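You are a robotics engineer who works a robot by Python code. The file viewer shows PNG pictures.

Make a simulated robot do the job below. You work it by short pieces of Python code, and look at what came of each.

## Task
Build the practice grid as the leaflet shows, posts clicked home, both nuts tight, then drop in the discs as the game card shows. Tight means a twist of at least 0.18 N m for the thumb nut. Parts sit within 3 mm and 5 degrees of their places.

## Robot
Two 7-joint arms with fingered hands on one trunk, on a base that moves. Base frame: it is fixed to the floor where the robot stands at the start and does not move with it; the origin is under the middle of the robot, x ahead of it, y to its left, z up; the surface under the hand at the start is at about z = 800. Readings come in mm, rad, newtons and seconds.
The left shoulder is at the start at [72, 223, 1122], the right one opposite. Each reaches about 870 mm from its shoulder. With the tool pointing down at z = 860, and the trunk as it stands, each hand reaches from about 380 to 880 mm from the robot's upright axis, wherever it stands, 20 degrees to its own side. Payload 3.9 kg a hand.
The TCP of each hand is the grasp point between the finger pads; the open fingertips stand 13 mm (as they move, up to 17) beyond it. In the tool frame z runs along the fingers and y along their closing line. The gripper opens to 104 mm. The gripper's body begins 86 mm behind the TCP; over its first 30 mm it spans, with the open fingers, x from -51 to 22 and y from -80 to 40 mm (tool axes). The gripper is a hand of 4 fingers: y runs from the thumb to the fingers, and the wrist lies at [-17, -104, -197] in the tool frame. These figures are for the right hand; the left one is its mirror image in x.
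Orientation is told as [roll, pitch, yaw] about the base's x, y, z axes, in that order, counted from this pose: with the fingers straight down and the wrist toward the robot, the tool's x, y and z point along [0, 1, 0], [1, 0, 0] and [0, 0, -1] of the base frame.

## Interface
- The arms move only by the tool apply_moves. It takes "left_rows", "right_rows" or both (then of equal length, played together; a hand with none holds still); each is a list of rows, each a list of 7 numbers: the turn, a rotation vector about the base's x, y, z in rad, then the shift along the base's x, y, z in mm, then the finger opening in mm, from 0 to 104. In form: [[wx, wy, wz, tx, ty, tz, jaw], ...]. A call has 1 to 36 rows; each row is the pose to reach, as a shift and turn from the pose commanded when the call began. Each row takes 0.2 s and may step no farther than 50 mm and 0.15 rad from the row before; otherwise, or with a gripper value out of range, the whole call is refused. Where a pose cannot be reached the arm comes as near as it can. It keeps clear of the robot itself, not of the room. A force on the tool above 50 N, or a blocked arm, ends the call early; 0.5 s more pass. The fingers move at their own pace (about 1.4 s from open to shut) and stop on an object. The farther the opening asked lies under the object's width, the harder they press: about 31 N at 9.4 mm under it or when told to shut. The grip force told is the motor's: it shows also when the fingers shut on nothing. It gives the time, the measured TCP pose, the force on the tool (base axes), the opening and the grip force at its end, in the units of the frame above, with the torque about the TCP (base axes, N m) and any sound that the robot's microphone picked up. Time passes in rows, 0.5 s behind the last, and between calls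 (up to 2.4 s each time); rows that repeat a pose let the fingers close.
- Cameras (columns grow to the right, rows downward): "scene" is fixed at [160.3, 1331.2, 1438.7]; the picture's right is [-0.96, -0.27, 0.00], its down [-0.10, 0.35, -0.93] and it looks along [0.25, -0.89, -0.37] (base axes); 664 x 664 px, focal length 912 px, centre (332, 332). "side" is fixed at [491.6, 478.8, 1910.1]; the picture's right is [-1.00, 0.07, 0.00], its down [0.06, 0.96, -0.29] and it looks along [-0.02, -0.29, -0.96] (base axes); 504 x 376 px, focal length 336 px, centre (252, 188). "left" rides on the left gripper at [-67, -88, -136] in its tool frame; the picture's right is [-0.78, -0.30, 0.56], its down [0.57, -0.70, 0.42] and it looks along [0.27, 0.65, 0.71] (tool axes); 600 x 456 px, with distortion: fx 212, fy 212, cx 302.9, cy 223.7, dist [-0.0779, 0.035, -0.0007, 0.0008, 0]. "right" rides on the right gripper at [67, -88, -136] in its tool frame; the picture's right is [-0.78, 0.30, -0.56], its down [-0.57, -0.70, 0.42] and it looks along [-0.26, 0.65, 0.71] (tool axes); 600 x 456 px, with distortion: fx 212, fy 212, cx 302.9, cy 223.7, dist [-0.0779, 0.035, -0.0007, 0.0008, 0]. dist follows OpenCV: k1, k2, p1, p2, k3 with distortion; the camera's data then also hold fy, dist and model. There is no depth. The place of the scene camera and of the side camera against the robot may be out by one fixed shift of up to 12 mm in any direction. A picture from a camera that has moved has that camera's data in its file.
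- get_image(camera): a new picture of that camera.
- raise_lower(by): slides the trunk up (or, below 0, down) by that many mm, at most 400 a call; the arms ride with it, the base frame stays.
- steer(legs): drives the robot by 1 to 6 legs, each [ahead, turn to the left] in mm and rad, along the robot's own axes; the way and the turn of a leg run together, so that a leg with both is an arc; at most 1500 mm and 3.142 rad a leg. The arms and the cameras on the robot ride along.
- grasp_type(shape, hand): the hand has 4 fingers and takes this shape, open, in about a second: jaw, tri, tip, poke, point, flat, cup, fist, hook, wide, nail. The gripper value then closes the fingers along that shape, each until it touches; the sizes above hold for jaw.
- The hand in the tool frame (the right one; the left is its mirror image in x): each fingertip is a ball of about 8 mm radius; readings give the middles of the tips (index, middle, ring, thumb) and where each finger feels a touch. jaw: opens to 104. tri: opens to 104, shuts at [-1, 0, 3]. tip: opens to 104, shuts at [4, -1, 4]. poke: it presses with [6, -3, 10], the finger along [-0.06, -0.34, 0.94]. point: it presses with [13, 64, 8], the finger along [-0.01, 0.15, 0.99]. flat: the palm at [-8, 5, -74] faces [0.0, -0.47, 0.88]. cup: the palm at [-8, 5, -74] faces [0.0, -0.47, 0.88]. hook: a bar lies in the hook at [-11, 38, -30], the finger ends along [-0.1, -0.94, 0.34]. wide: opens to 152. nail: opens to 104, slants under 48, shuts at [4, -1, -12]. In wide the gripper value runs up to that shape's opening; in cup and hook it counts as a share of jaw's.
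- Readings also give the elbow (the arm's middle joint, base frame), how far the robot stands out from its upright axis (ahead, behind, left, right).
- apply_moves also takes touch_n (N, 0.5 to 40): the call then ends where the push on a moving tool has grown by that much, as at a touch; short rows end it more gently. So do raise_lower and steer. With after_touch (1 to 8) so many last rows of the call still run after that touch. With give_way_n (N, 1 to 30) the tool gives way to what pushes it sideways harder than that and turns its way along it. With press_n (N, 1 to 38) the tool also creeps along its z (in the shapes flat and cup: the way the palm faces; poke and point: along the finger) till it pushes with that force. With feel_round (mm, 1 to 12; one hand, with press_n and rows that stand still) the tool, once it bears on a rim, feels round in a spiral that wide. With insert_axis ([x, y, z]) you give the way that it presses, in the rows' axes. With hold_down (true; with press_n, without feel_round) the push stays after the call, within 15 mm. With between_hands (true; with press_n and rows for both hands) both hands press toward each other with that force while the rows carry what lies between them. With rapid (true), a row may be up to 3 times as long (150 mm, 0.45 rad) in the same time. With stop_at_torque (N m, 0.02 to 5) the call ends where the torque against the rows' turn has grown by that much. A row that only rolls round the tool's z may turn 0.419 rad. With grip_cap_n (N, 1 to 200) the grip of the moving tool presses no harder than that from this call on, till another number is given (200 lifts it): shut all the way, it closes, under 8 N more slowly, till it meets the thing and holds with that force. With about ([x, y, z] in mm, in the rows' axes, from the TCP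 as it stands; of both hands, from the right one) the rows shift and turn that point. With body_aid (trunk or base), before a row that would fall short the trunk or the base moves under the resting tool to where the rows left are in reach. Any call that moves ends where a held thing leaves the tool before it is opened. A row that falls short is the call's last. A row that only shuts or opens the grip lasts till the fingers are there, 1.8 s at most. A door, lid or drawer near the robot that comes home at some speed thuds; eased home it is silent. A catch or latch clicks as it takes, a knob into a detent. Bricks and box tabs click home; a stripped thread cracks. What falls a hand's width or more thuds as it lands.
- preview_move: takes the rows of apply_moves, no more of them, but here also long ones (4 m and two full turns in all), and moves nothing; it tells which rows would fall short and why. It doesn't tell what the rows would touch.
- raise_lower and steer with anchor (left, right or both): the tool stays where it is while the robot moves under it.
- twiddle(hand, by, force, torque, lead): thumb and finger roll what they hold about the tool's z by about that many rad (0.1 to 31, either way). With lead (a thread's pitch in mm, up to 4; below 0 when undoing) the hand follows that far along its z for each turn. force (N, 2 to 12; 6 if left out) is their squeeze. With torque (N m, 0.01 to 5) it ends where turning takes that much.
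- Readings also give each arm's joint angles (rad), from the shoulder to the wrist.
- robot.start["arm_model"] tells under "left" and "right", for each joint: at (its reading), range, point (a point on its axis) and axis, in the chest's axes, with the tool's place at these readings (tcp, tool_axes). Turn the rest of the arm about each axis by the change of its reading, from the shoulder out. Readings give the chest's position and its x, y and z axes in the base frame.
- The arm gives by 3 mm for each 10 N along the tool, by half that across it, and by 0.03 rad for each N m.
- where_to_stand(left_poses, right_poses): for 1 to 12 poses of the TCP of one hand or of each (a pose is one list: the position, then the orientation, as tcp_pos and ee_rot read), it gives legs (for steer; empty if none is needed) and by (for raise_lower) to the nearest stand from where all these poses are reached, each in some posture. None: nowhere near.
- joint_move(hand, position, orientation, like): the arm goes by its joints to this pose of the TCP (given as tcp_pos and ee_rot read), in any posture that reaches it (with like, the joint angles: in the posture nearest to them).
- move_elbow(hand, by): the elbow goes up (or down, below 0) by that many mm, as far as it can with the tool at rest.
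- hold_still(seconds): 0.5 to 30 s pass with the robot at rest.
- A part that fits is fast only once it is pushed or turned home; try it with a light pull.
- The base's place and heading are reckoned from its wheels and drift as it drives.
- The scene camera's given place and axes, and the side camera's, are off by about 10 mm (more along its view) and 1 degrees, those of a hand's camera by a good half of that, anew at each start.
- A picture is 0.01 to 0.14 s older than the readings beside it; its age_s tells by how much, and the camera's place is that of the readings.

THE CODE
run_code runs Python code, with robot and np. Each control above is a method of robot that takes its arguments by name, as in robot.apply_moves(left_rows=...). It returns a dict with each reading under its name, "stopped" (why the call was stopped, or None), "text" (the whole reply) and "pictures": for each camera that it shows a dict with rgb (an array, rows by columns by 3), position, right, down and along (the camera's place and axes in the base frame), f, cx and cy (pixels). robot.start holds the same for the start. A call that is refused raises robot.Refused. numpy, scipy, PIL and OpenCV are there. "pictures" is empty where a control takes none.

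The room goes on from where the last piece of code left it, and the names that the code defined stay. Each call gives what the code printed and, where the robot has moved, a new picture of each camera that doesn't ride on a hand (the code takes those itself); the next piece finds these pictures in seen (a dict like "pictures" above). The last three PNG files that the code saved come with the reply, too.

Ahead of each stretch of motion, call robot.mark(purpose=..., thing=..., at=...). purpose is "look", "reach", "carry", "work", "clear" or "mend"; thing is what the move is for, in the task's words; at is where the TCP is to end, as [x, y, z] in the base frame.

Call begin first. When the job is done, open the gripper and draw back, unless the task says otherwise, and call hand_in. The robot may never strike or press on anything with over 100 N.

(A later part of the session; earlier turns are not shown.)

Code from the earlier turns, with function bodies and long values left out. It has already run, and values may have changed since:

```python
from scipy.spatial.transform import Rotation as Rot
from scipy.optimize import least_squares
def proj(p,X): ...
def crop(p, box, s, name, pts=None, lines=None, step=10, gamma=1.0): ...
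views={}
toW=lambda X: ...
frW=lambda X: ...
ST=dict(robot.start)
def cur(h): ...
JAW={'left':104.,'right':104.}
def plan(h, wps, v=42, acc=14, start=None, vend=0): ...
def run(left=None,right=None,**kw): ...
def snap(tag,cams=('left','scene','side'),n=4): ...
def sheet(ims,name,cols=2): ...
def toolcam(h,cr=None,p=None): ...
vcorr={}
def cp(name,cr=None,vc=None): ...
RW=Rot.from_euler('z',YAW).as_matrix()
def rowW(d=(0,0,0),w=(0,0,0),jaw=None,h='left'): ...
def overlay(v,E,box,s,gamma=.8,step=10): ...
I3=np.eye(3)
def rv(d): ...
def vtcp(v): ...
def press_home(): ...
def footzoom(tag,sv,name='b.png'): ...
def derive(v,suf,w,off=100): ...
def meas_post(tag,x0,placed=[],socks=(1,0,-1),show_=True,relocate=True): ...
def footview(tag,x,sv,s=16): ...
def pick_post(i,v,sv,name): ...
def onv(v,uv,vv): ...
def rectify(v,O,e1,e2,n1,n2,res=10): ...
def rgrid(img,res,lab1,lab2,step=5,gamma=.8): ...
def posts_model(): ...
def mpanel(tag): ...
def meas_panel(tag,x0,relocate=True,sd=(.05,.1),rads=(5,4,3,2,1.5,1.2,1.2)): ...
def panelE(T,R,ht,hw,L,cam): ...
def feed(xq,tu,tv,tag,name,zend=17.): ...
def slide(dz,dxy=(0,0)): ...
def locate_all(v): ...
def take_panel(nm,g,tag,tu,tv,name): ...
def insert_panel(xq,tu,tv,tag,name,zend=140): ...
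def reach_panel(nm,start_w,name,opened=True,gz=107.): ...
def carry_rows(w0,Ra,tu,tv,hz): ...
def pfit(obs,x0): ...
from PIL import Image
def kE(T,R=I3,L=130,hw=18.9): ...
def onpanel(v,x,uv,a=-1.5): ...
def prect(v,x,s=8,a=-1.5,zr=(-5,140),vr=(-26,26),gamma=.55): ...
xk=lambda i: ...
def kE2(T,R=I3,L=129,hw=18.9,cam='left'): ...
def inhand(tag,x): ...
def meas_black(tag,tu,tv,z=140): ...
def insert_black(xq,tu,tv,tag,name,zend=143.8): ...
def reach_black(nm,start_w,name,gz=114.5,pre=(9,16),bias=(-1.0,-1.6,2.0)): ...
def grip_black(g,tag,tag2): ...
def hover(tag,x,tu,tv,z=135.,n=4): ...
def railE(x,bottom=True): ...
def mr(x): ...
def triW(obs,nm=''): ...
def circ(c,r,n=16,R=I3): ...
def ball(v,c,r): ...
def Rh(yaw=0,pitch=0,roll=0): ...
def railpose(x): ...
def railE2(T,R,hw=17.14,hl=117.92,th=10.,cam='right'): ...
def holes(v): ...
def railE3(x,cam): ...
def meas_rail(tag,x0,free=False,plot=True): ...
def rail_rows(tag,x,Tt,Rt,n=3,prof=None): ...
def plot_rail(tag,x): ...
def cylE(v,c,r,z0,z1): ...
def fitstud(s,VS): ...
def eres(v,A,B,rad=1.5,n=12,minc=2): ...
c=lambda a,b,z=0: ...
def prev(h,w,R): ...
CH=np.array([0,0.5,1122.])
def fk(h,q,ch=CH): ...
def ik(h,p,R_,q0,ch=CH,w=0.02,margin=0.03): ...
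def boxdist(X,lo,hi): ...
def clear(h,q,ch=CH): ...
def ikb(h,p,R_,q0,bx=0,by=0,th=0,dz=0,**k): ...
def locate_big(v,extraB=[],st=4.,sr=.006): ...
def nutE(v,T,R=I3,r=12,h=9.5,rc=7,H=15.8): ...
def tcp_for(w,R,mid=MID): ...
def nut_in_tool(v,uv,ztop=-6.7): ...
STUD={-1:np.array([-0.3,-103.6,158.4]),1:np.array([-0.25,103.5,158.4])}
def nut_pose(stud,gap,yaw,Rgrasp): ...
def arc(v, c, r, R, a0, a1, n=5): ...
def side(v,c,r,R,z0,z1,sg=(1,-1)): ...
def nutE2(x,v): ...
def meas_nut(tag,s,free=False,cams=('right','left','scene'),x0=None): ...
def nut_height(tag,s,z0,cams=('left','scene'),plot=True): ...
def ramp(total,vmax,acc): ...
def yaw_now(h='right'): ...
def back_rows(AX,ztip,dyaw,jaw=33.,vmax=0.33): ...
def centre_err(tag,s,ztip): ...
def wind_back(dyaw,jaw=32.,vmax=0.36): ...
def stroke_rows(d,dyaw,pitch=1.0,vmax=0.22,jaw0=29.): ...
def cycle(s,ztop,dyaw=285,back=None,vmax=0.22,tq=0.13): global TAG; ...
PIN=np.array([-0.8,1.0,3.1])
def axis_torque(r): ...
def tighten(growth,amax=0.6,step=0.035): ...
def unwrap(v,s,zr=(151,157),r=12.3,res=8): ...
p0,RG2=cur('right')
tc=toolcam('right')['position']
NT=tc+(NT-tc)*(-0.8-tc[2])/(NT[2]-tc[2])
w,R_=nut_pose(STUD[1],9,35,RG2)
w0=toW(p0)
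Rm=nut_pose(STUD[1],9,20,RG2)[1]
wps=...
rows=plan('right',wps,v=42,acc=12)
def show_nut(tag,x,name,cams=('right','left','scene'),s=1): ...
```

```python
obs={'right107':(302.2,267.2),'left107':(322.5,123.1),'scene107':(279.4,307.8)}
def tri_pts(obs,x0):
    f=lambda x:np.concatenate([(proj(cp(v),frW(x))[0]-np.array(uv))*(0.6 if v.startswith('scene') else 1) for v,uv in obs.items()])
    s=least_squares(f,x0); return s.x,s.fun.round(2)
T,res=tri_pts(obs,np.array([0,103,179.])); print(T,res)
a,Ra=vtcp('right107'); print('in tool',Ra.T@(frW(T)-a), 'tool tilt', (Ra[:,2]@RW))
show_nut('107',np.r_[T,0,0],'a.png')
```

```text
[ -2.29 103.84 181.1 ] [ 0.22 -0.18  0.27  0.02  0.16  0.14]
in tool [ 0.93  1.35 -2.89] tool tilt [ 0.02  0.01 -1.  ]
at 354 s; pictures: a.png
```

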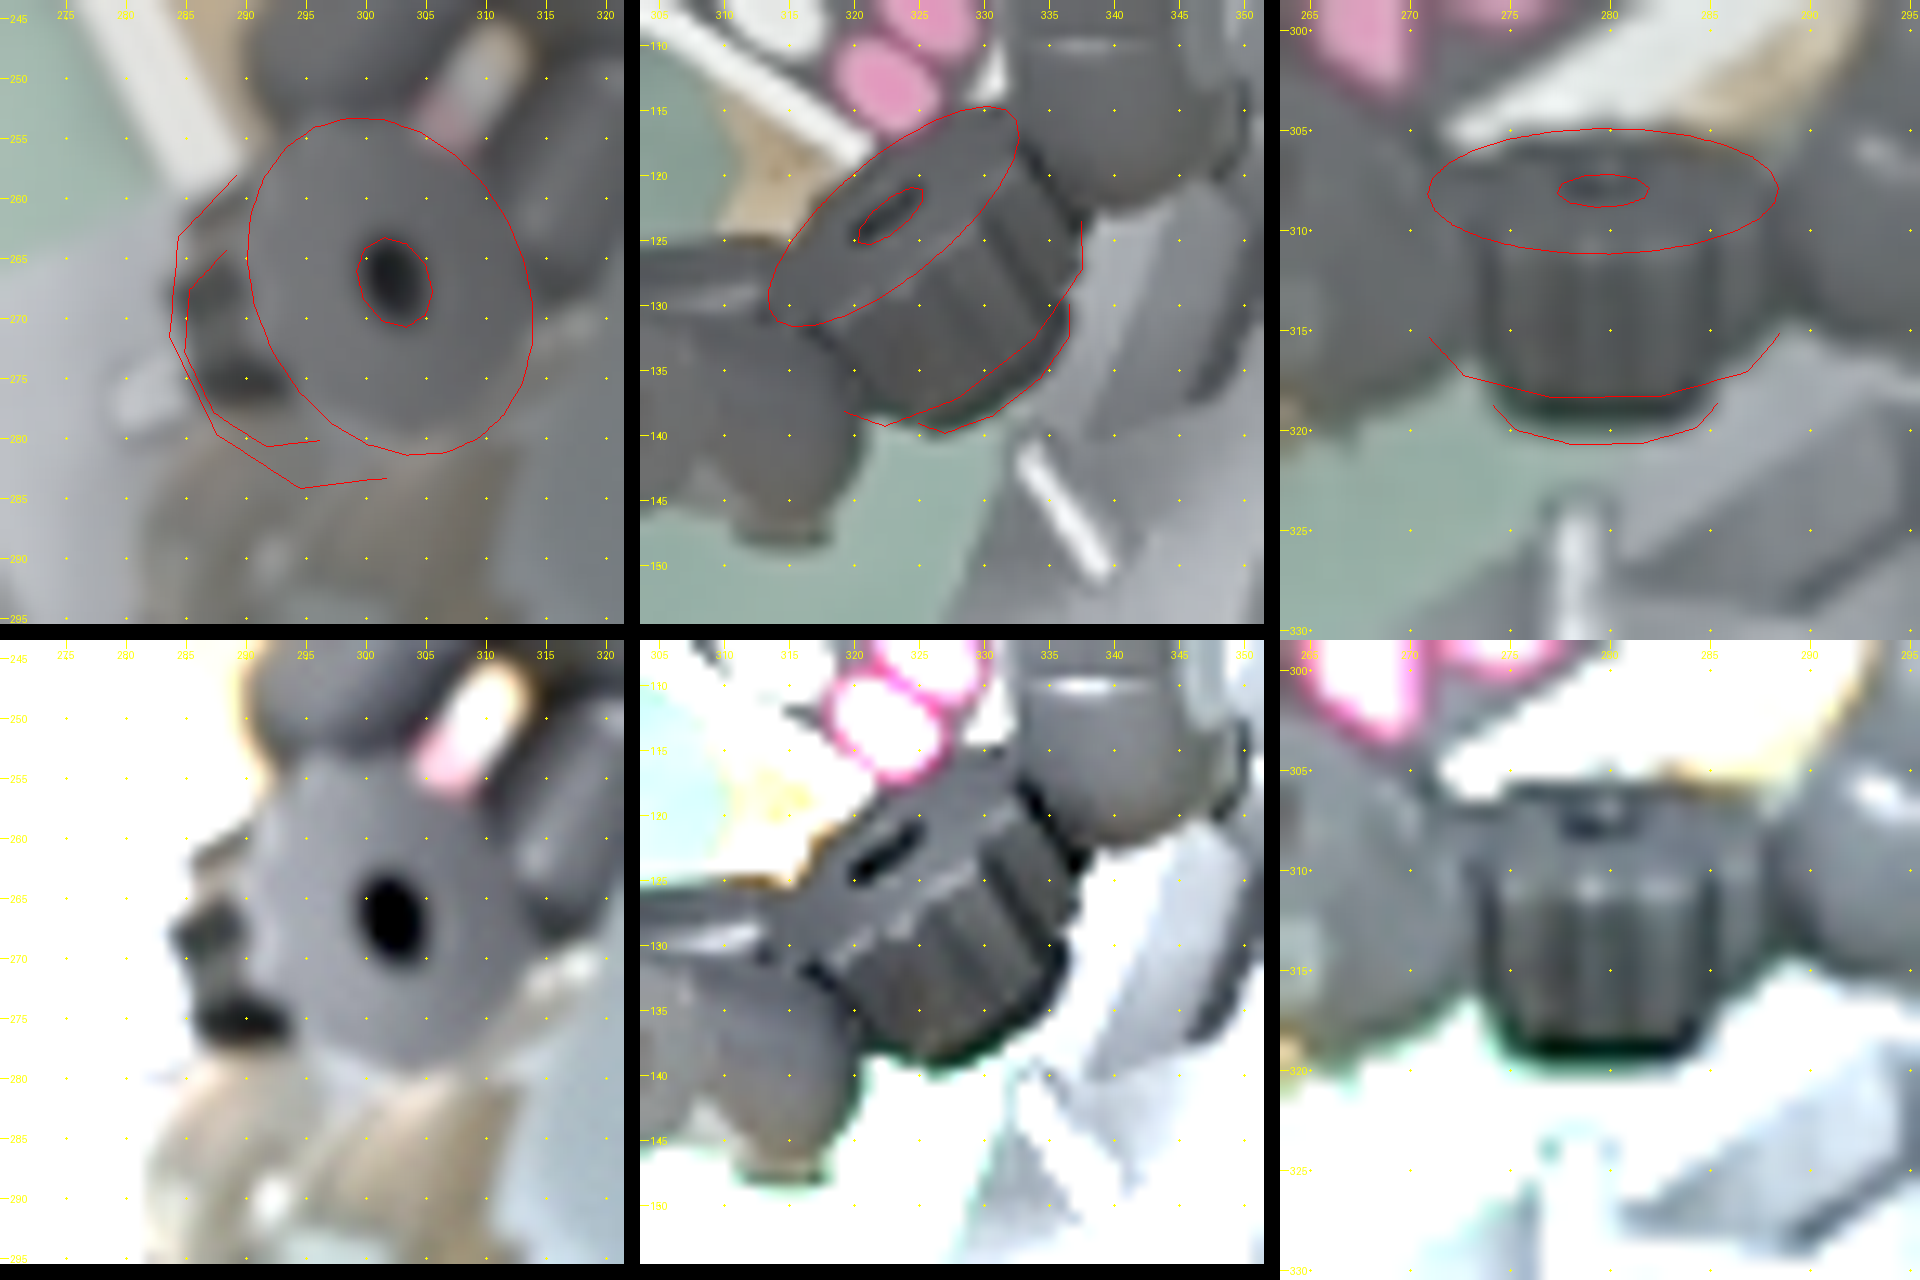

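```python
NT=Ra.T@(frW(T)-a); NA=Ra.T@np.array([0,0,1.])
d=np.array([-0.1,103.5,175.6])-T
rows=[rowW(d*[.6,.6,.35],h='right'),rowW(d*[1,1,.8],h='right'),rowW(d,h='right'),rowW(d,h='right')]
r=run(right=rows,touch_n=2.5)
snap('108',('right','left','scene'),n=4)
box=[(np.r_[STUD[1][:2],150],I3,30,30,60)]
locate_big('right108',box,st=2,sr=.004); vcorr['left108']=vcorr['left107']
a,Ra=vtcp('right108'); T=toW(a+Ra@NT); print(T)
show_nut('108',np.r_[T,0,0],'a.png')
```

```text
t 355.1 stopped: None | right W [ -0.2 100.1 174. ] rot [-0.17 -1.26 34.68] F [-1.2 -0.1 -0.2] T [-0.02 -0.03  0.  ] open 20.5 grip 8.1
   tips [[8.3, 17.8, 3.8], [-10.4, 17.7, 2.6], [-30.0, -4.7, -63.8], [0.7, -16.8, 1.6]] {'right_touch': [[5.3, 13.9, 4.4], [-7.8, 12.0, 3.1], None, [1.7, -10.9, 3.4]], "right joints allow a turn about the tool's z of": [0.524, -0.698]}
right108 score 156 of 201, mad 0.12 corr [ 1.23  1.15 -1.42 -1.48 -0.12  1.35] tcp [ -0.73 101.74 173.59] minus reading [-0.51  1.61 -0.41]
[ -0.21 103.25 176.5 ]
at 355 s; pictures: scene, side, a.png
```

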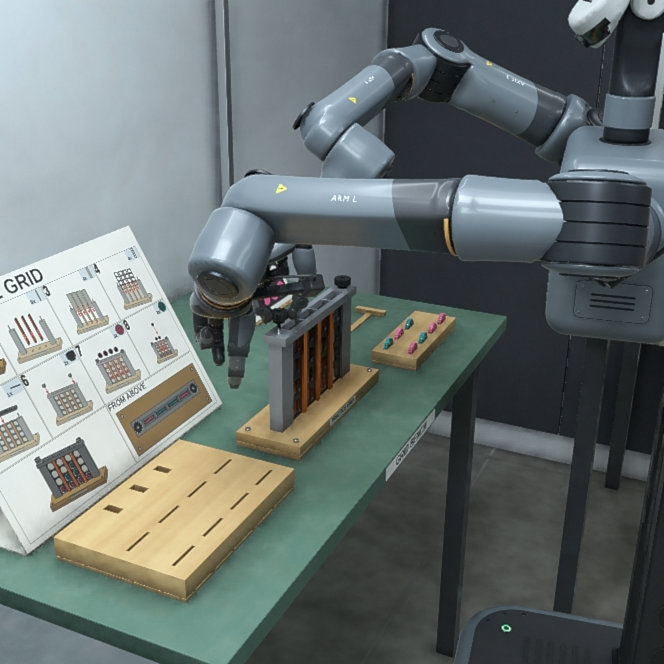

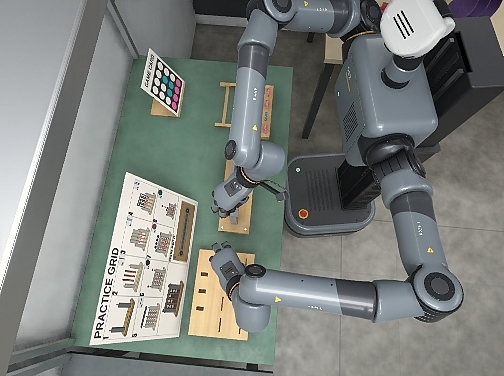

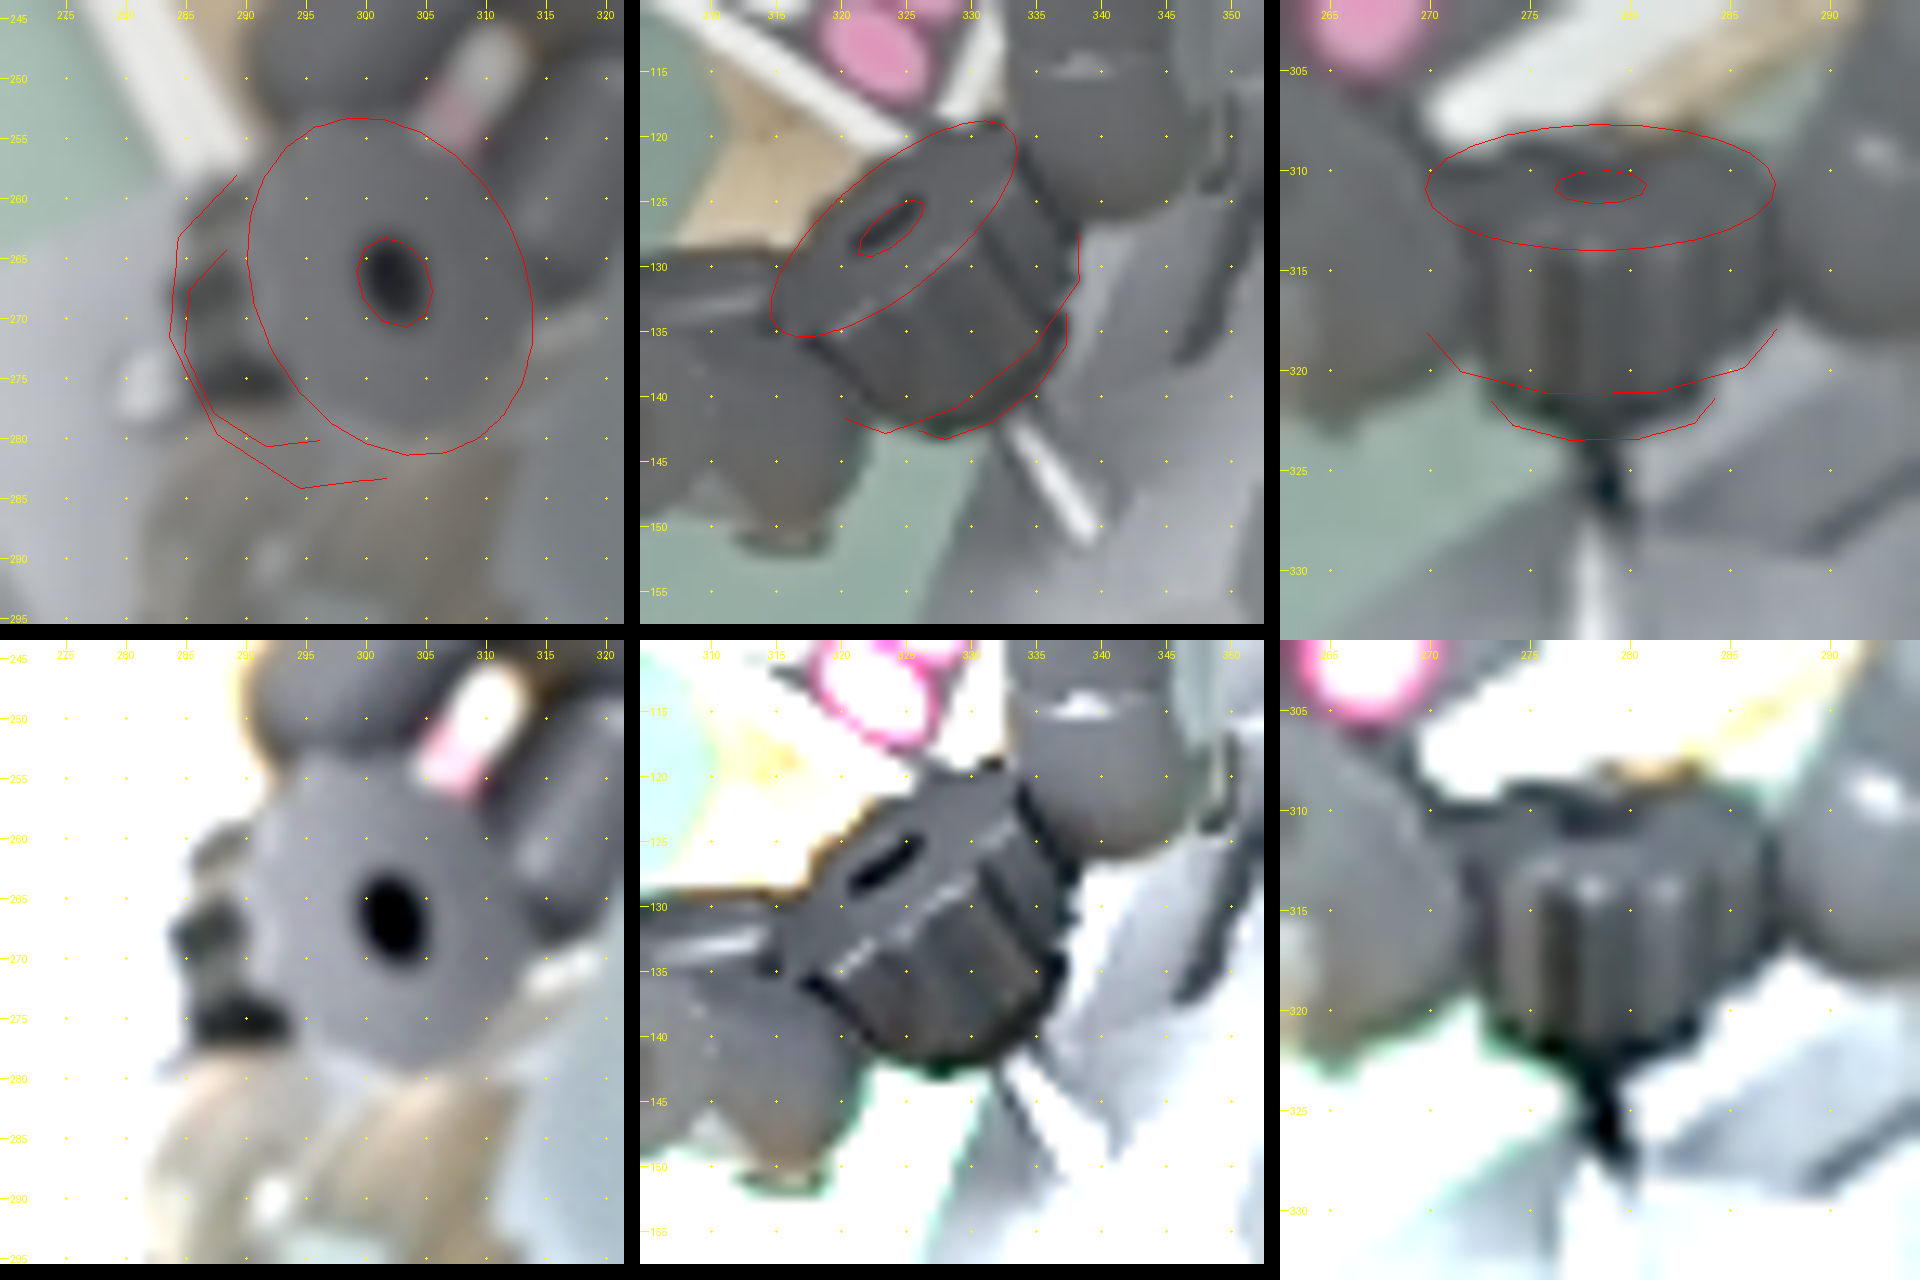

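```python
rows=[rowW((0.1,0.25,-z),h='right') for z in (1.5,3,4.5,6,8,10,11.5,12.7,13.7,14.5)]
r=run(right=rows,touch_n=2)
snap('109',('right','left','scene'),n=4)
locate_big('right109',box,st=2,sr=.004); vcorr['left109']=vcorr['left107']
a,Ra=vtcp('right109'); T=toW(a+Ra@NT); print(T)
show_nut('109',np.r_[T,0,0],'a.png')
```

```text
t 357.5 stopped: stopped in row 9 (right hand): the force on the tool changed by as much as was asked; the commanded pose now lies on the row's line, as far along as the tool got | right W [ -0.5 102.5 162.5] rot [-0.11 -1.26 34.91] F [-0.6  2.6 -1. ] T [-0.07  0.01  0.02] open 18.8 grip 6.7
   tips [[8.6, 19.3, 3.2], [-10.8, 17.0, 3.3], [-29.6, -3.9, -63.7], [-0.3, -17.4, 3.1]] {'right_touch': [[4.3, 14.3, 4.2], [-8.3, 12.3, 4.5], None, [1.4, -9.5, 3.4]], "right joints allow a turn about the tool's z of": [0.524, -0.698], 'stopped in row 9 (right hand)': "the force on the tool changed by as much as was asked; the commanded pose now lies on the row's line, as far along as the tool got"}
right109 score 160 of 205, mad 0.12 corr [ 1.62  1.46 -0.82  0.14 -3.18  0.71] tcp [ -1.07 102.2  162.  ] minus reading [-0.55 -0.32 -0.5 ]
[ -0.54 103.7  164.91]
at 357 s; pictures: scene, side, a.png
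```

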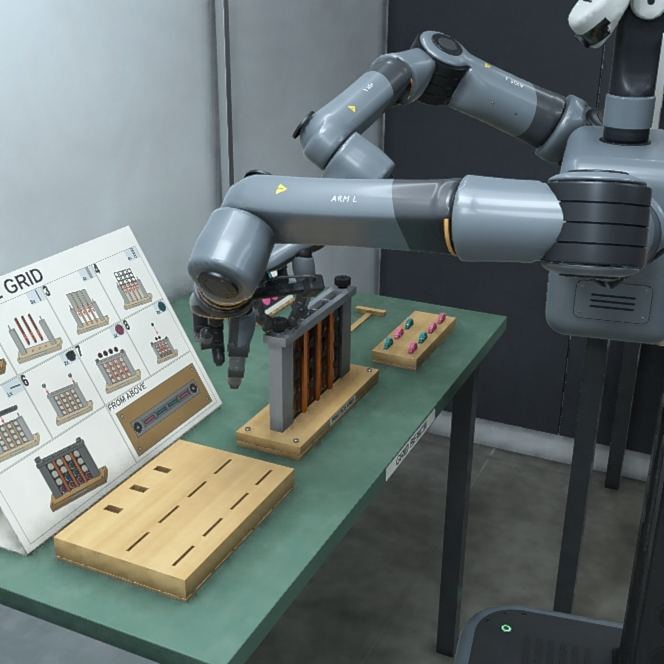

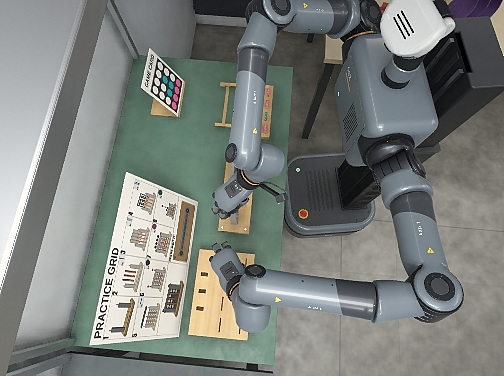

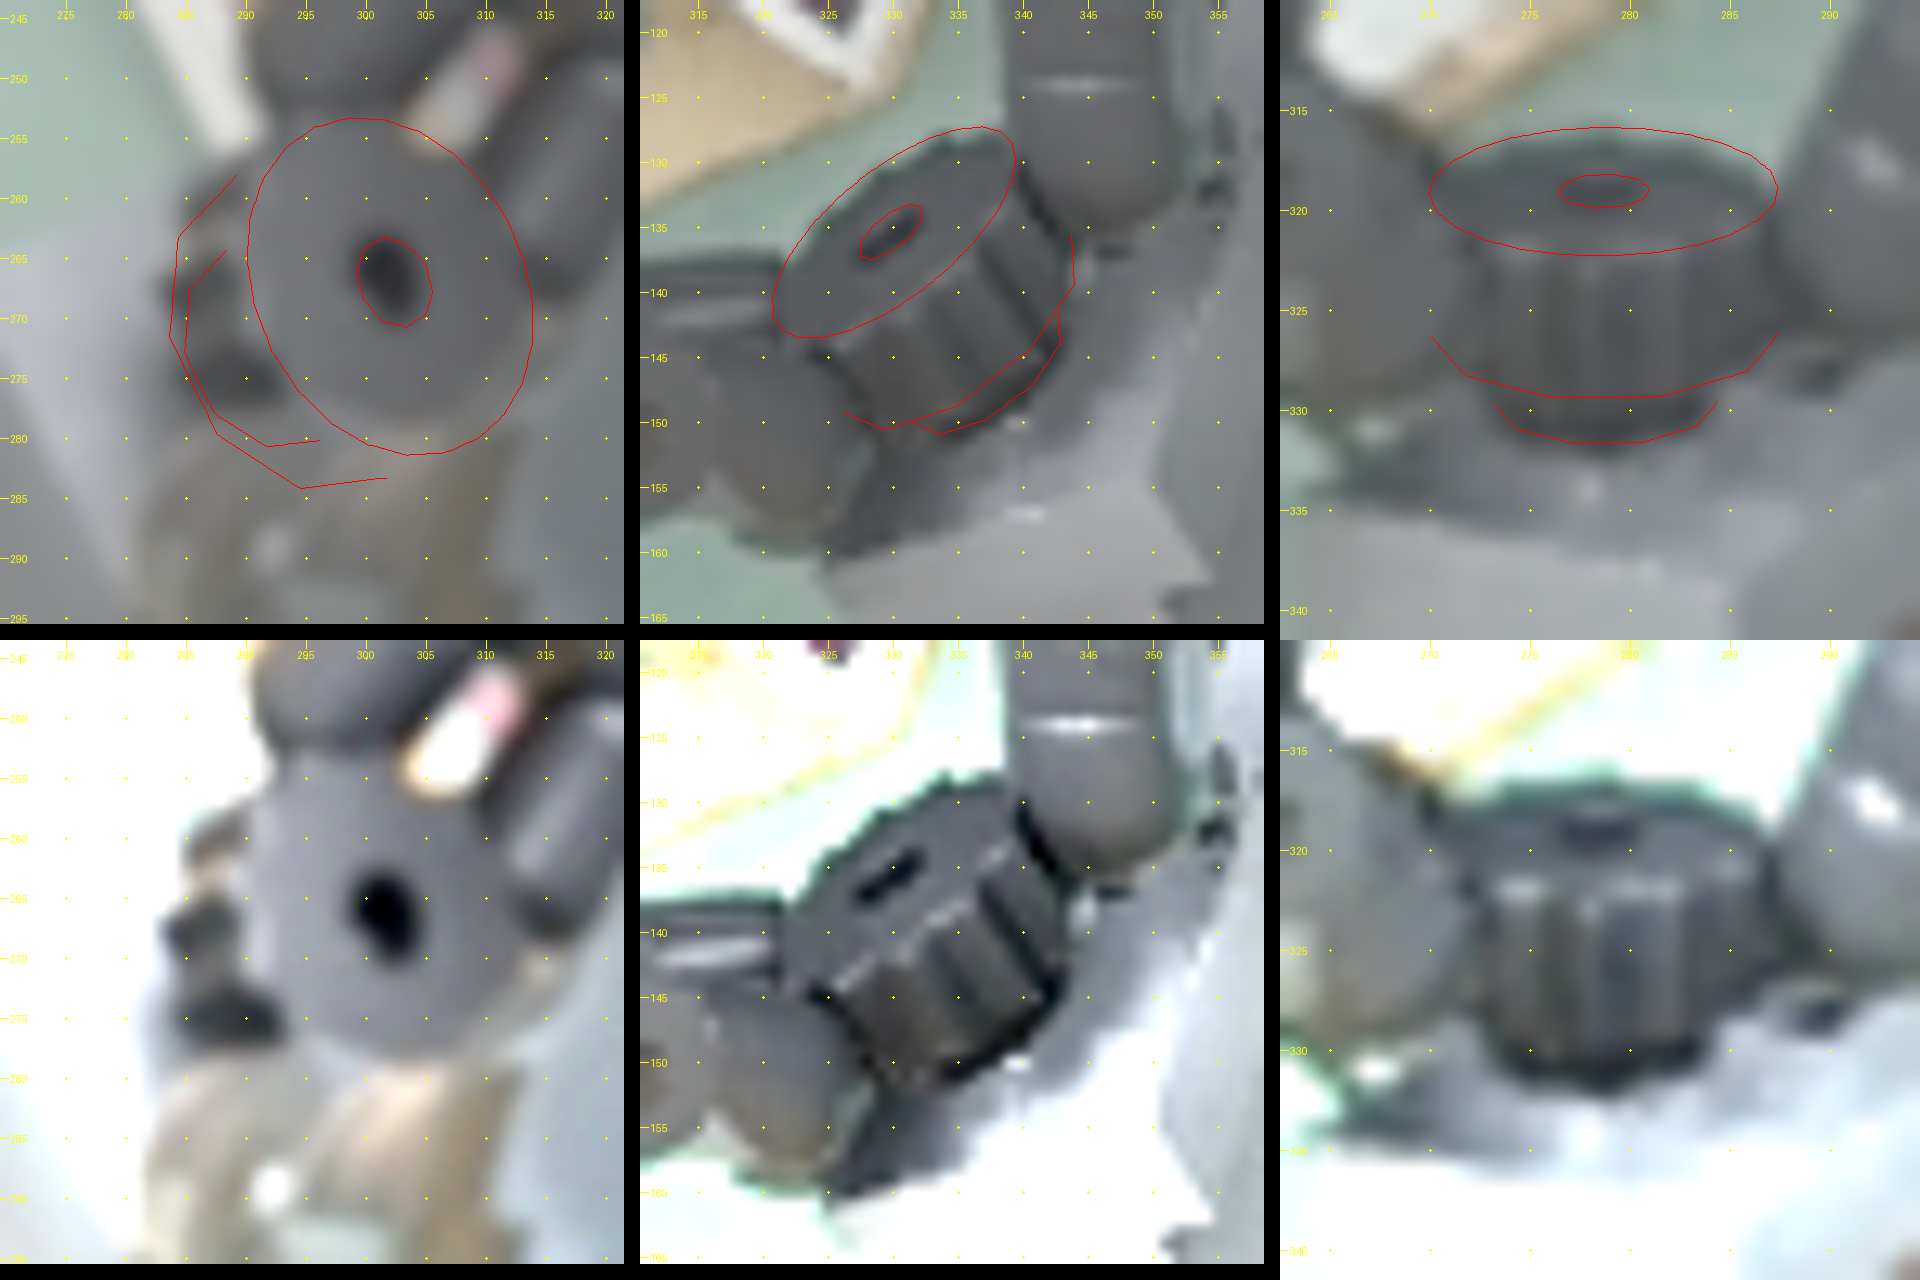

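```python
p,R_=cur('right'); ab=R_@np.array([0.6,1.5,3.5])
rows=[[0,0,-a,0,0,0,0.] for a in np.arange(0.1,1.3,0.1)]
print(robot.preview_move(right_rows=[[float(x) for x in r_] for r_ in rows])['text'][:700])
PINL=PIN*[-1,1,1]
q=np.array(ST['left_joint angles']); print(q)
BX=dict(bx=61.5,by=-1.6,th=0.004)
for sgn in (1,-1):
    qq=q.copy()
    for yaw in range(-50,sgn*200,sgn*15):
        R_=Rh(yaw); pp=frW([0,103.5,159])-R_@PINL
        qq,e=ikb('left',pp,R_,qq,**BX); print(yaw,qq.round(2),round(e,1))
        if e>3: break
```

```text
right hand would fall short: row 11, 12 (row 11: the arm would meet the robot's body; short by 0.0 mm and 0.105 rad; no clear posture reaches the last pose from here; it does with the tool turned by [0.175, 0.192, 0.0] rad about the base axes; with body_aid the robot looks for a place from which the rows are in reach)
right fingertips at the last pose, as now bent (base frame): [[549.0, 236.0, 980.0], [534.0, 224.0, 980.0], [505.0, 226.0, 1048.0], [517.0, 255.0, 980.0]]
[-0.73  1.87  0.7   1.79  2.53 -1.   -1.06]
-50 [-0.63  2.02  0.73  2.15  2.28 -0.81 -0.53] 0.0
-35 [-0.63  1.92  0.74  2.29  1.92 -0.77 -0.06] 0.0
-20 [-0.65  1.88  0.73  2.39  1.59 -0.79  0.41] 0.0
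-5 [-0.66  1.89  0.71  2.46  1.33 -0.87  0.84] 0.0
10 [-0.81  1.95  0.85  2.48  1.18 -0.99  1.22] 0.0
25 [-0.97  2.03  1.01  2.48  1.13 -1.15  1.54] 0.0
40 [-0.96  2.14  1.03  2.46  1.18 -1.31  1.82] 0.0
55 [-0.95  2.26  1.06  2.41  1.29 -1.45  2.08] 0.0
70 [-0.96  2.37  1.09  2.33  1.44 -1.57  2.31] 0.0
85 [-0.96  2.47  1.12  2.24  1.6  -1.66  2.51] 0.0
100 [-1.06  2.54  1.22  2.12  1.72 -1.78  2.71] 0.0
115 [-1.12  2.54  1.29  2.05  1.84 -1.86  2.91] 12.2
-50 [-0.63  2.02  0.73  2.15  2.28 -0.81 -0.53] 0.0
-65 [-0.72  2.14  0.79  1.99  2.55 -0.93 -0.95] 0.0
-80 [-0.84  2.25  0.88  1.85  2.7  -1.09 -1.27] 0.0
-95 [-0.95  2.34  0.97  1.72  2.76 -1.26 -1.51] 0.0
-110 [-1.1   2.41  1.14  1.62  2.72 -1.43 -1.69] 0.0
-125 [-1.12  2.5   1.15  1.55  2.71 -1.57 -1.9 ] 0.0
-140 [-1.12  2.54  1.17  1.56  2.66 -1.67 -2.08] 9.7
at 357 s; pictures: scene, side
```

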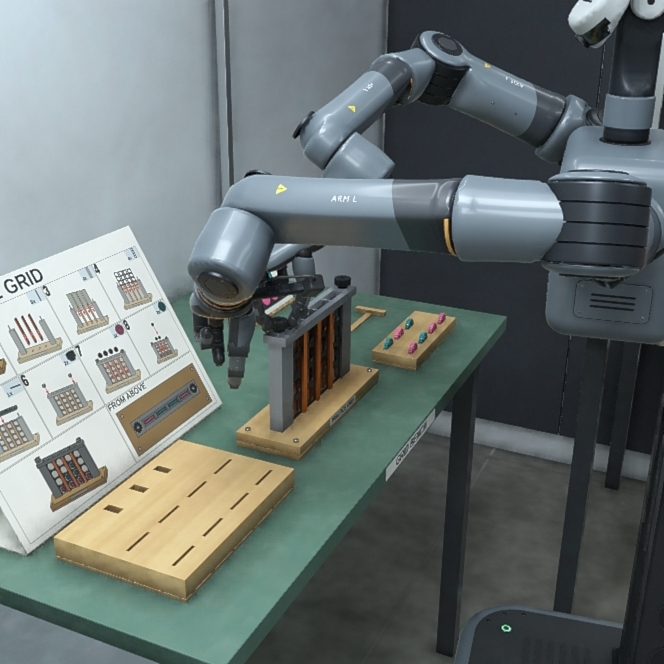

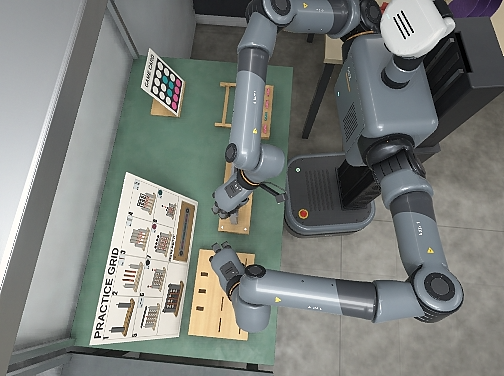

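```python
print(ST['trunk travel left (down, up)'],ST['chest position'],CH,ST['robot x, y, heading'])
def yrange(h,w,y0,q0,pin,step=10,**B):
    out=[];Q={}
    q1,e=ikb(h,frW(w)-Rh(y0)@pin,Rh(y0),q0,**B)
    for sgn in(1,-1):
        qq=q1.copy(); last=y0
        for yaw in range(y0,y0+sgn*300,sgn*step):
            R_=Rh(yaw); qq,e=ikb(h,frW(w)-R_@pin,R_,qq,**B)
            if e>1.5: break
            last=yaw;Q[yaw]=qq
        out.append(last)
    return out[::-1],Q
ql=np.array(ST['left_joint angles']); qr=np.array(ST['right_joint angles'])
for bx in (61.5,0,-70,-100):
  for dz in (0,60):
    print(bx,dz,'left',yrange('left',[0,103.5,159],-50,ql,PINL,bx=bx,dz=dz)[0],'right',yrange('right',[0,103.5,159],30,qr,PIN,bx=bx,dz=dz)[0])
```

```text
[-579.0, 361.0] [61.0, 0.4, 1125.4] [   0.     0.5 1122. ] [61.4, -1.6, 0.004]
61.5 0 left [-130, 100] right [-40, 70]
61.5 60 left [-110, 80] right [-40, 70]
0 0 left [-90, 70] right [-30, 60]
0 60 left [-80, 60] right [-30, 60]
-70 0 left [-50, 40] right [-10, 50]
-70 60 left [-50, -50] right [-10, 50]
-100 0 left [-50, -50] right [0, 50]
-100 60 left [-50, -50] right [0, 50]
at 357 s; pictures: none, as the robot has not moved
```

```python
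robot.mark(purpose='work',thing='second thumb nut',at=[float(x) for x in cur('right')[0]])
p,R_=cur('right'); ab=R_@np.array([0.3,1.8,3.5]); D=RW@np.array([0,0.4,-0.5])
A=ramp(np.radians(50),0.15,0.06)
rows=[[0,0,-float(a),*map(float,D*min(1,a/0.3)+[0,0,-a/(2*np.pi)]),0.] for a in A]
r=run(right=rows,about=[float(x) for x in ab],stop_at_torque=0.13,grip_cap_n=8)
snap('110',('right','left','scene'),n=4); vcorr['left110']=vcorr['left107']
x=nut_height('110',1,164,plot=False)
show_nut('110',np.r_[x,0,0],'a.png',cams=('left','scene'))
```

```text
t 360.0 stopped: None | right W [ -1.3 102.8 162.4] rot [ -0.11  -1.32 -14.94] F [1.2 2.7 0.7] T [-0.02 -0.02  0.03] open 20.5 grip 7.8
   tips [[9.4, 19.7, 3.3], [-11.1, 16.0, 4.6], [-29.6, -3.9, -63.7], [-0.1, -17.2, 1.6]] {'right_touch': [[7.0, 13.8, 3.2], [-5.8, 12.4, 3.7], None, [0.7, -9.6, 2.3]], "right joints allow a turn about the tool's z of": [0.0, -1.571]}
left110 n 11 mad 0.24 {1: -0.5, 4: 0.4}
scene110 n 8 mad 0.15 {}
110 nut top [ -0.23 103.51 164.51] gap to rail 5.05462200752558
at 360 s; pictures: scene, side, a.png
```

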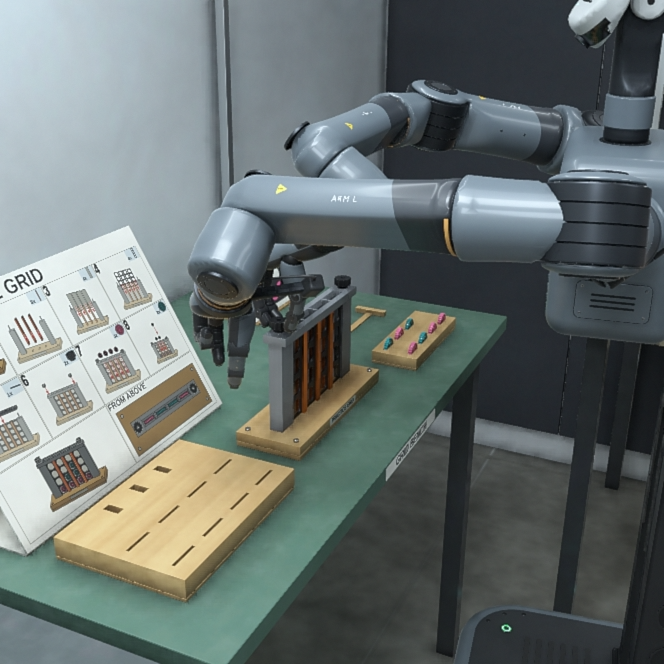

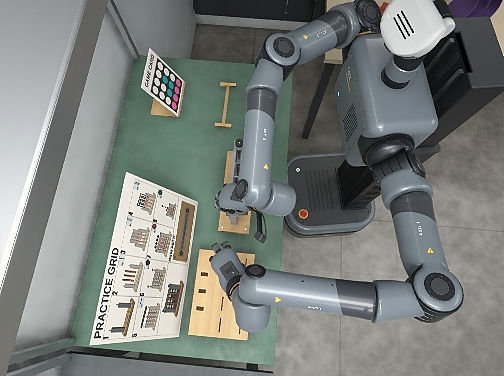

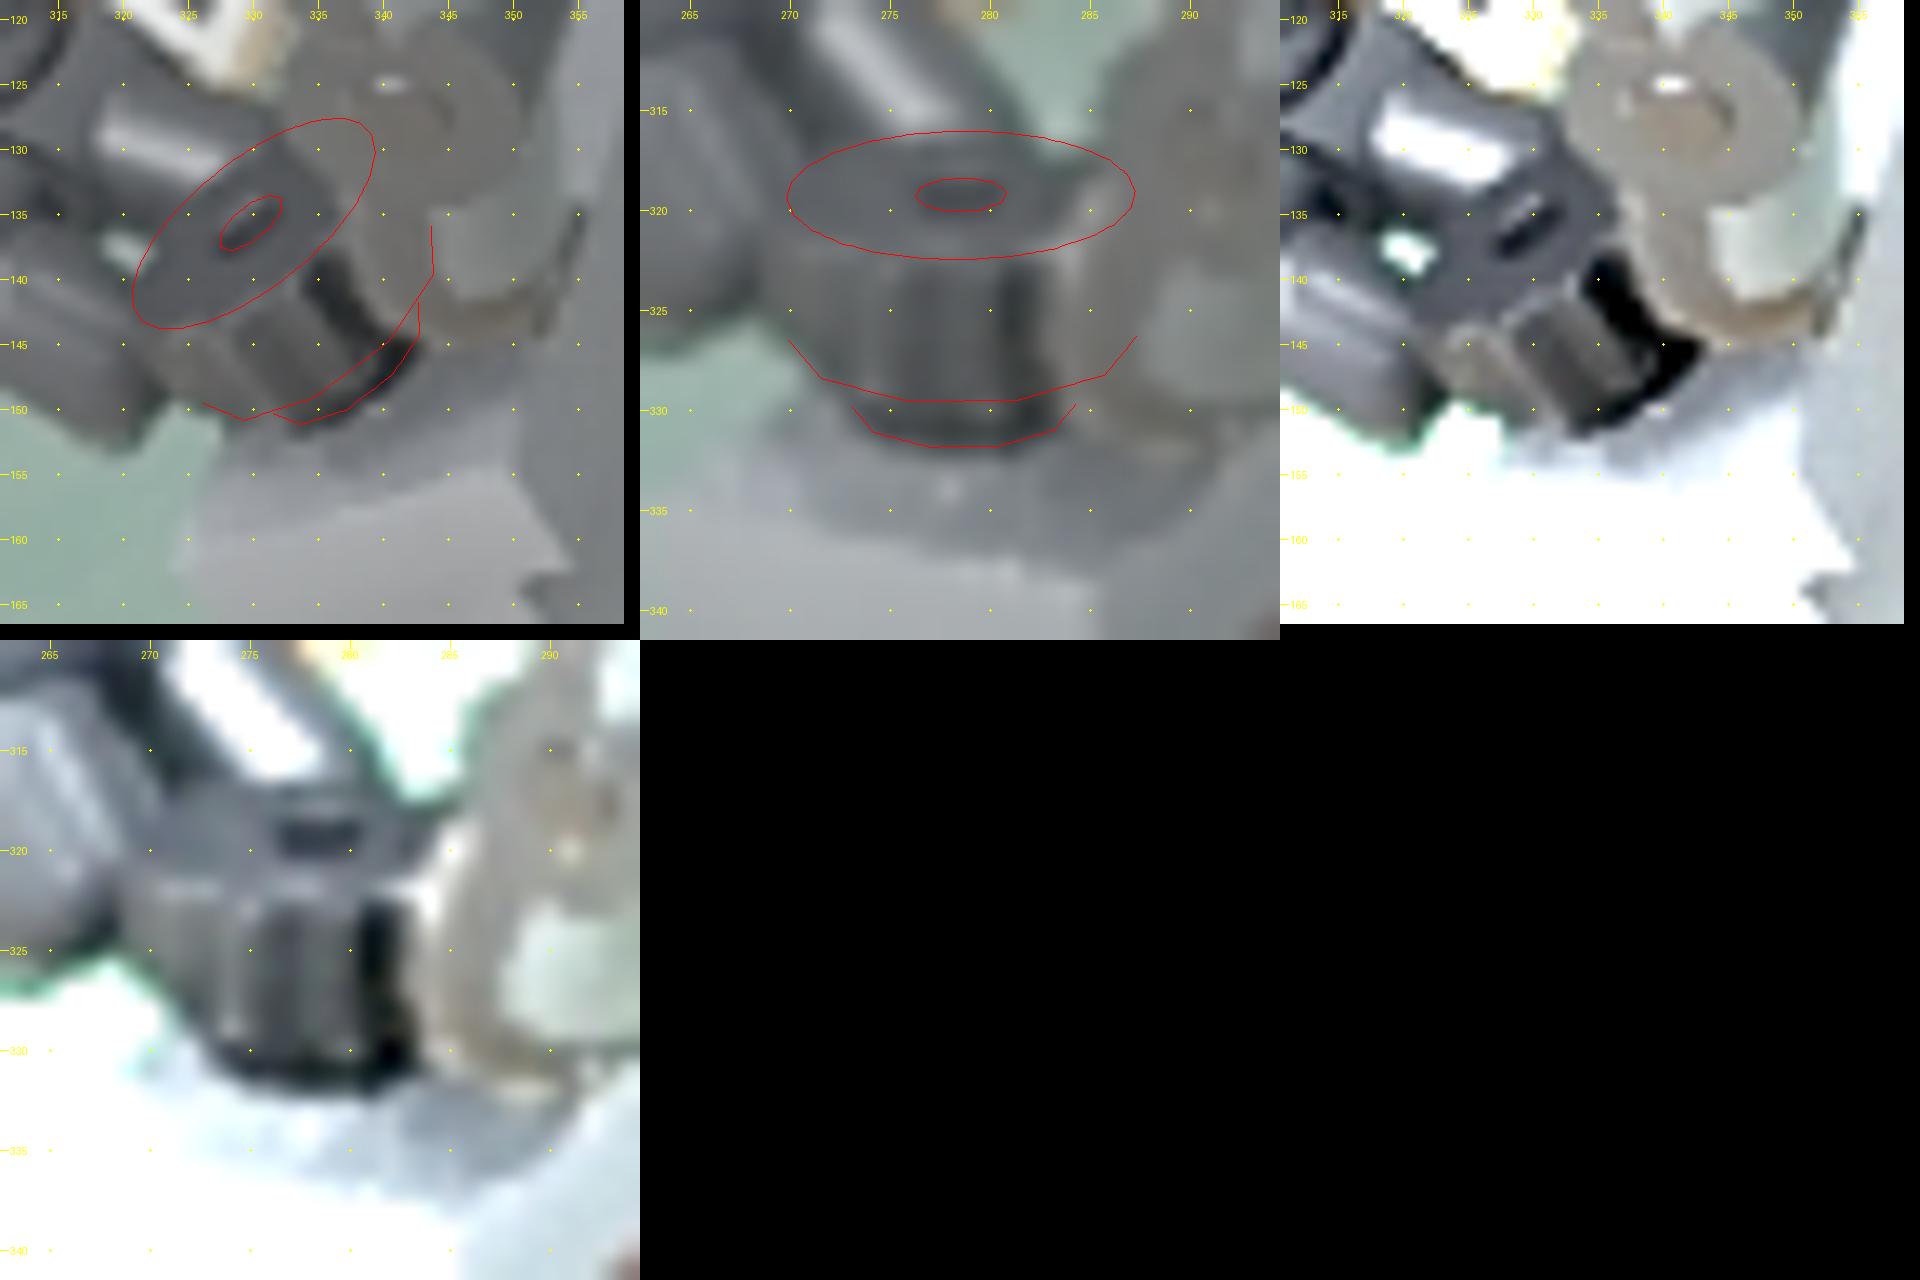

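```python
def hand_pts(h,p,R_):
    s=1 if h=='right' else -1
    P=np.array([[0,0,0],[0,30,-30],[-10*s,20,-80],[0,-40,-60],[-15*s,-40,-120],[67*s,-88,-136],[30*s,-95,-150],[-17*s,-104,-197],[-17*s,-130,-260]],float)
    return p+P@R_.T
def row_pose(h,r_,start=None):
    p,R_=start or cur(h); return p+np.array(r_[3:6]),Rot.from_rotvec(r_[:3]).as_matrix()@R_
def mind(L,R):
    n=max(len(L),len(R)); L=L+[L[-1]]*(n-len(L)); R=R+[R[-1]]*(n-len(R))
    return [round(float(np.linalg.norm(hand_pts('left',*row_pose('left',a))[:,None]-hand_pts('right',*row_pose('right',b))[None],axis=2).min())) for a,b in zip(L,R)]
w0=toW(cur('right')[0]); JAW['right']=38.
RR=[[0,0,0,0,0,0,38.]]+plan('right',[dict(p=frW(w0+[0,0,34]),v=20,r=16),dict(p=frW([25,20,212]),R=Rh(0),v=44,r=40),dict(p=frW([60,-170,205]),R=Rh(0),v=44,r=50),dict(p=frW([60,-214,120]),R=Rh(0),jaw=38.,v=36)],v=44,acc=14)
JAW['right']=0.
Y0=95
wl=toW(frW([0,103.5,162.5])-Rh(Y0)@PINL)
LL=plan('left',[dict(p=frW([-6,232,196]),R=Rh(-25,-4),jaw=40.,v=30,r=30),dict(p=frW(wl+[0,6,34]),R=Rh(Y0-12),jaw=42.,v=40,r=22),dict(p=frW(wl),R=Rh(Y0),v=16)],v=40,acc=12)
LL=[[0,0,0,0,0,0,36.]]*5+LL
print(len(RR),len(LL)); print(mind(LL,RR))
for r_ in LL[5:]: print(toW(row_pose('left',r_)[0]).round(0),end=' ')
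n=max(len(LL),len(RR))
print(robot.preview_move(left_rows=LL+[LL[-1]]*(n-len(LL)),right_rows=RR+[RR[-1]]*(n-len(RR)))['text'][:900])
```

```text
15 32
[106, 109, 118, 139, 172, 205, 232, 261, 290, 312, 324, 324, 317, 305, 289, 270, 253, 237, 223, 211, 202, 196, 192, 192, 193, 191, 190, 187, 184, 182, 182, 181]
[ -8. 241. 157.] [ -8. 240. 164.] [ -7. 237. 172.] [ -7. 234. 180.] [ -6. 230. 186.] [ -6. 225. 190.] [ -5. 220. 193.] [ -5. 213. 195.] [ -5. 206. 197.] [ -4. 198. 197.] [ -4. 190. 197.] [ -3. 182. 197.] [ -3. 174. 198.] [ -2. 166. 198.] [ -2. 158. 198.] [ -1. 150. 198.] [ -1. 142. 199.] [ -1. 134. 199.] [ -0. 126. 199.] [  0. 120. 198.] [  0. 116. 196.] [  1. 113. 194.] [  1. 109. 189.] [  1. 106. 183.] [  1. 104. 175.] [  1. 103. 169.] [  1. 103. 166.] every row is in reach
left fingertips at the last pose, as now bent (base frame): [[542.0, 270.0, 983.0], [522.0, 271.0, 983.0], [500.0, 240.0, 1041.0], [529.0, 219.0, 984.0]]
right fingertips at the last pose, as now bent (base frame): [[558.0, -71.0, 937.0], [552.0, -90.0, 937.0], [529.0, -106.0, 1005.0], [521.0, -74.0, 939.0]]
at 360 s; pictures: scene, side
```

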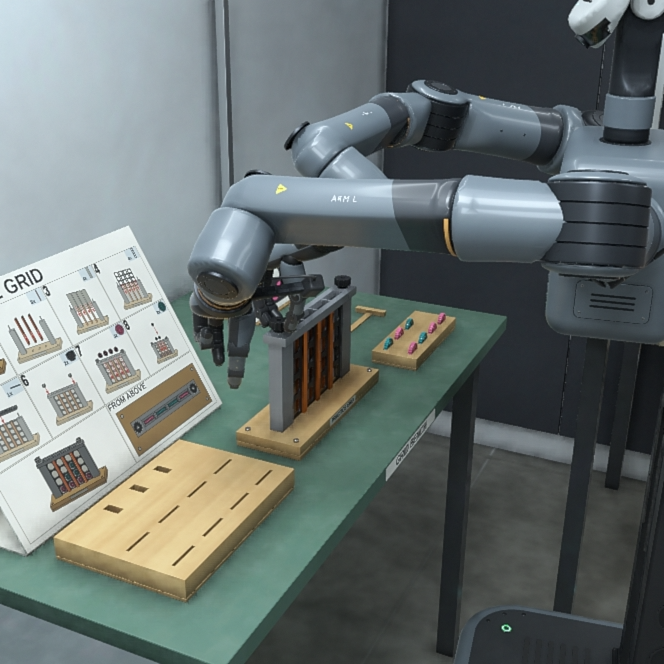

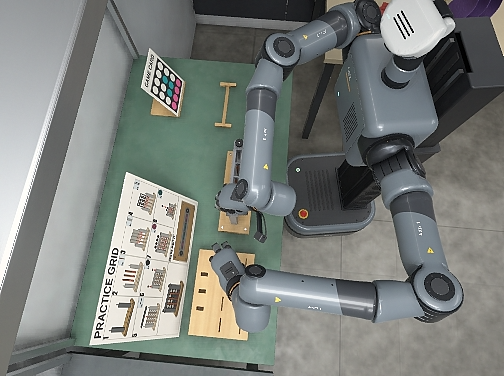

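```python
robot.mark(purpose='reach',thing='second thumb nut',at=[float(x) for x in frW(wl)])
r=run(left=LL+[LL[-1]],right=RR)
snap('111',('right','left','scene','side'),n=4)
locate_big('left111',box,st=2,sr=.004); a,Ra=vtcp('left111'); print('pin',toW(a+Ra@PINL),'tool z',Ra[:,2]@RW)
Image.fromarray(views['left111']['p']['rgb']).resize((1200,912),Image.BICUBIC).save('l.png')
Image.fromarray(views['right111']['p']['rgb']).resize((1200,912),Image.BICUBIC).save('r.png')
show_nut('111',np.r_[x,0,0],'a.png',cams=('left','scene','right'))
```

```text
t 367.6 stopped: None | left W [ -0.7 101.9 164.8] rot [ 0.11 -0.06 95.29] F [-0.4 -0.3  0.7] T [0.01 0.01 0.  ] open 41.8 grip 0.1
   tips [[-8.6, 28.5, 4.1], [10.7, 27.1, 3.9], [30.5, -6.8, -54.1], [0.1, -29.8, 2.9]] {"left joints allow a turn about the tool's z of": [4.014, -0.175], "right joints allow a turn about the tool's z of": [5.061, -0.873]}
t 367.6 stopped: None | right W [  60.  -213.9  119.3] rot [ 0.    0.   -0.22] F [ 0.1  0.4 -0.3] T [0.02 0.01 0.01] open 37.7 grip 0.2
   tips [[9.6, 26.6, 3.9], [-10.1, 27.2, 4.0], [-30.3, -7.4, -53.7], [-0.5, -27.4, 2.5]] {"left joints allow a turn about the tool's z of": [4.014, -0.175], "right joints allow a turn about the tool's z of": [5.061, -0.873]}
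left111 score 126 of 139, mad 0.07 corr [-0.01  3.56 -1.25  0.83 -0.83 -0.18] tcp [  0.93 102.76 165.92] minus reading [1.64 0.89 1.12]
pin [  0.02 103.69 162.82] tool z [-0.  0. -1.]
at 368 s; pictures: scene, side, l.png, r.png, a.png
```

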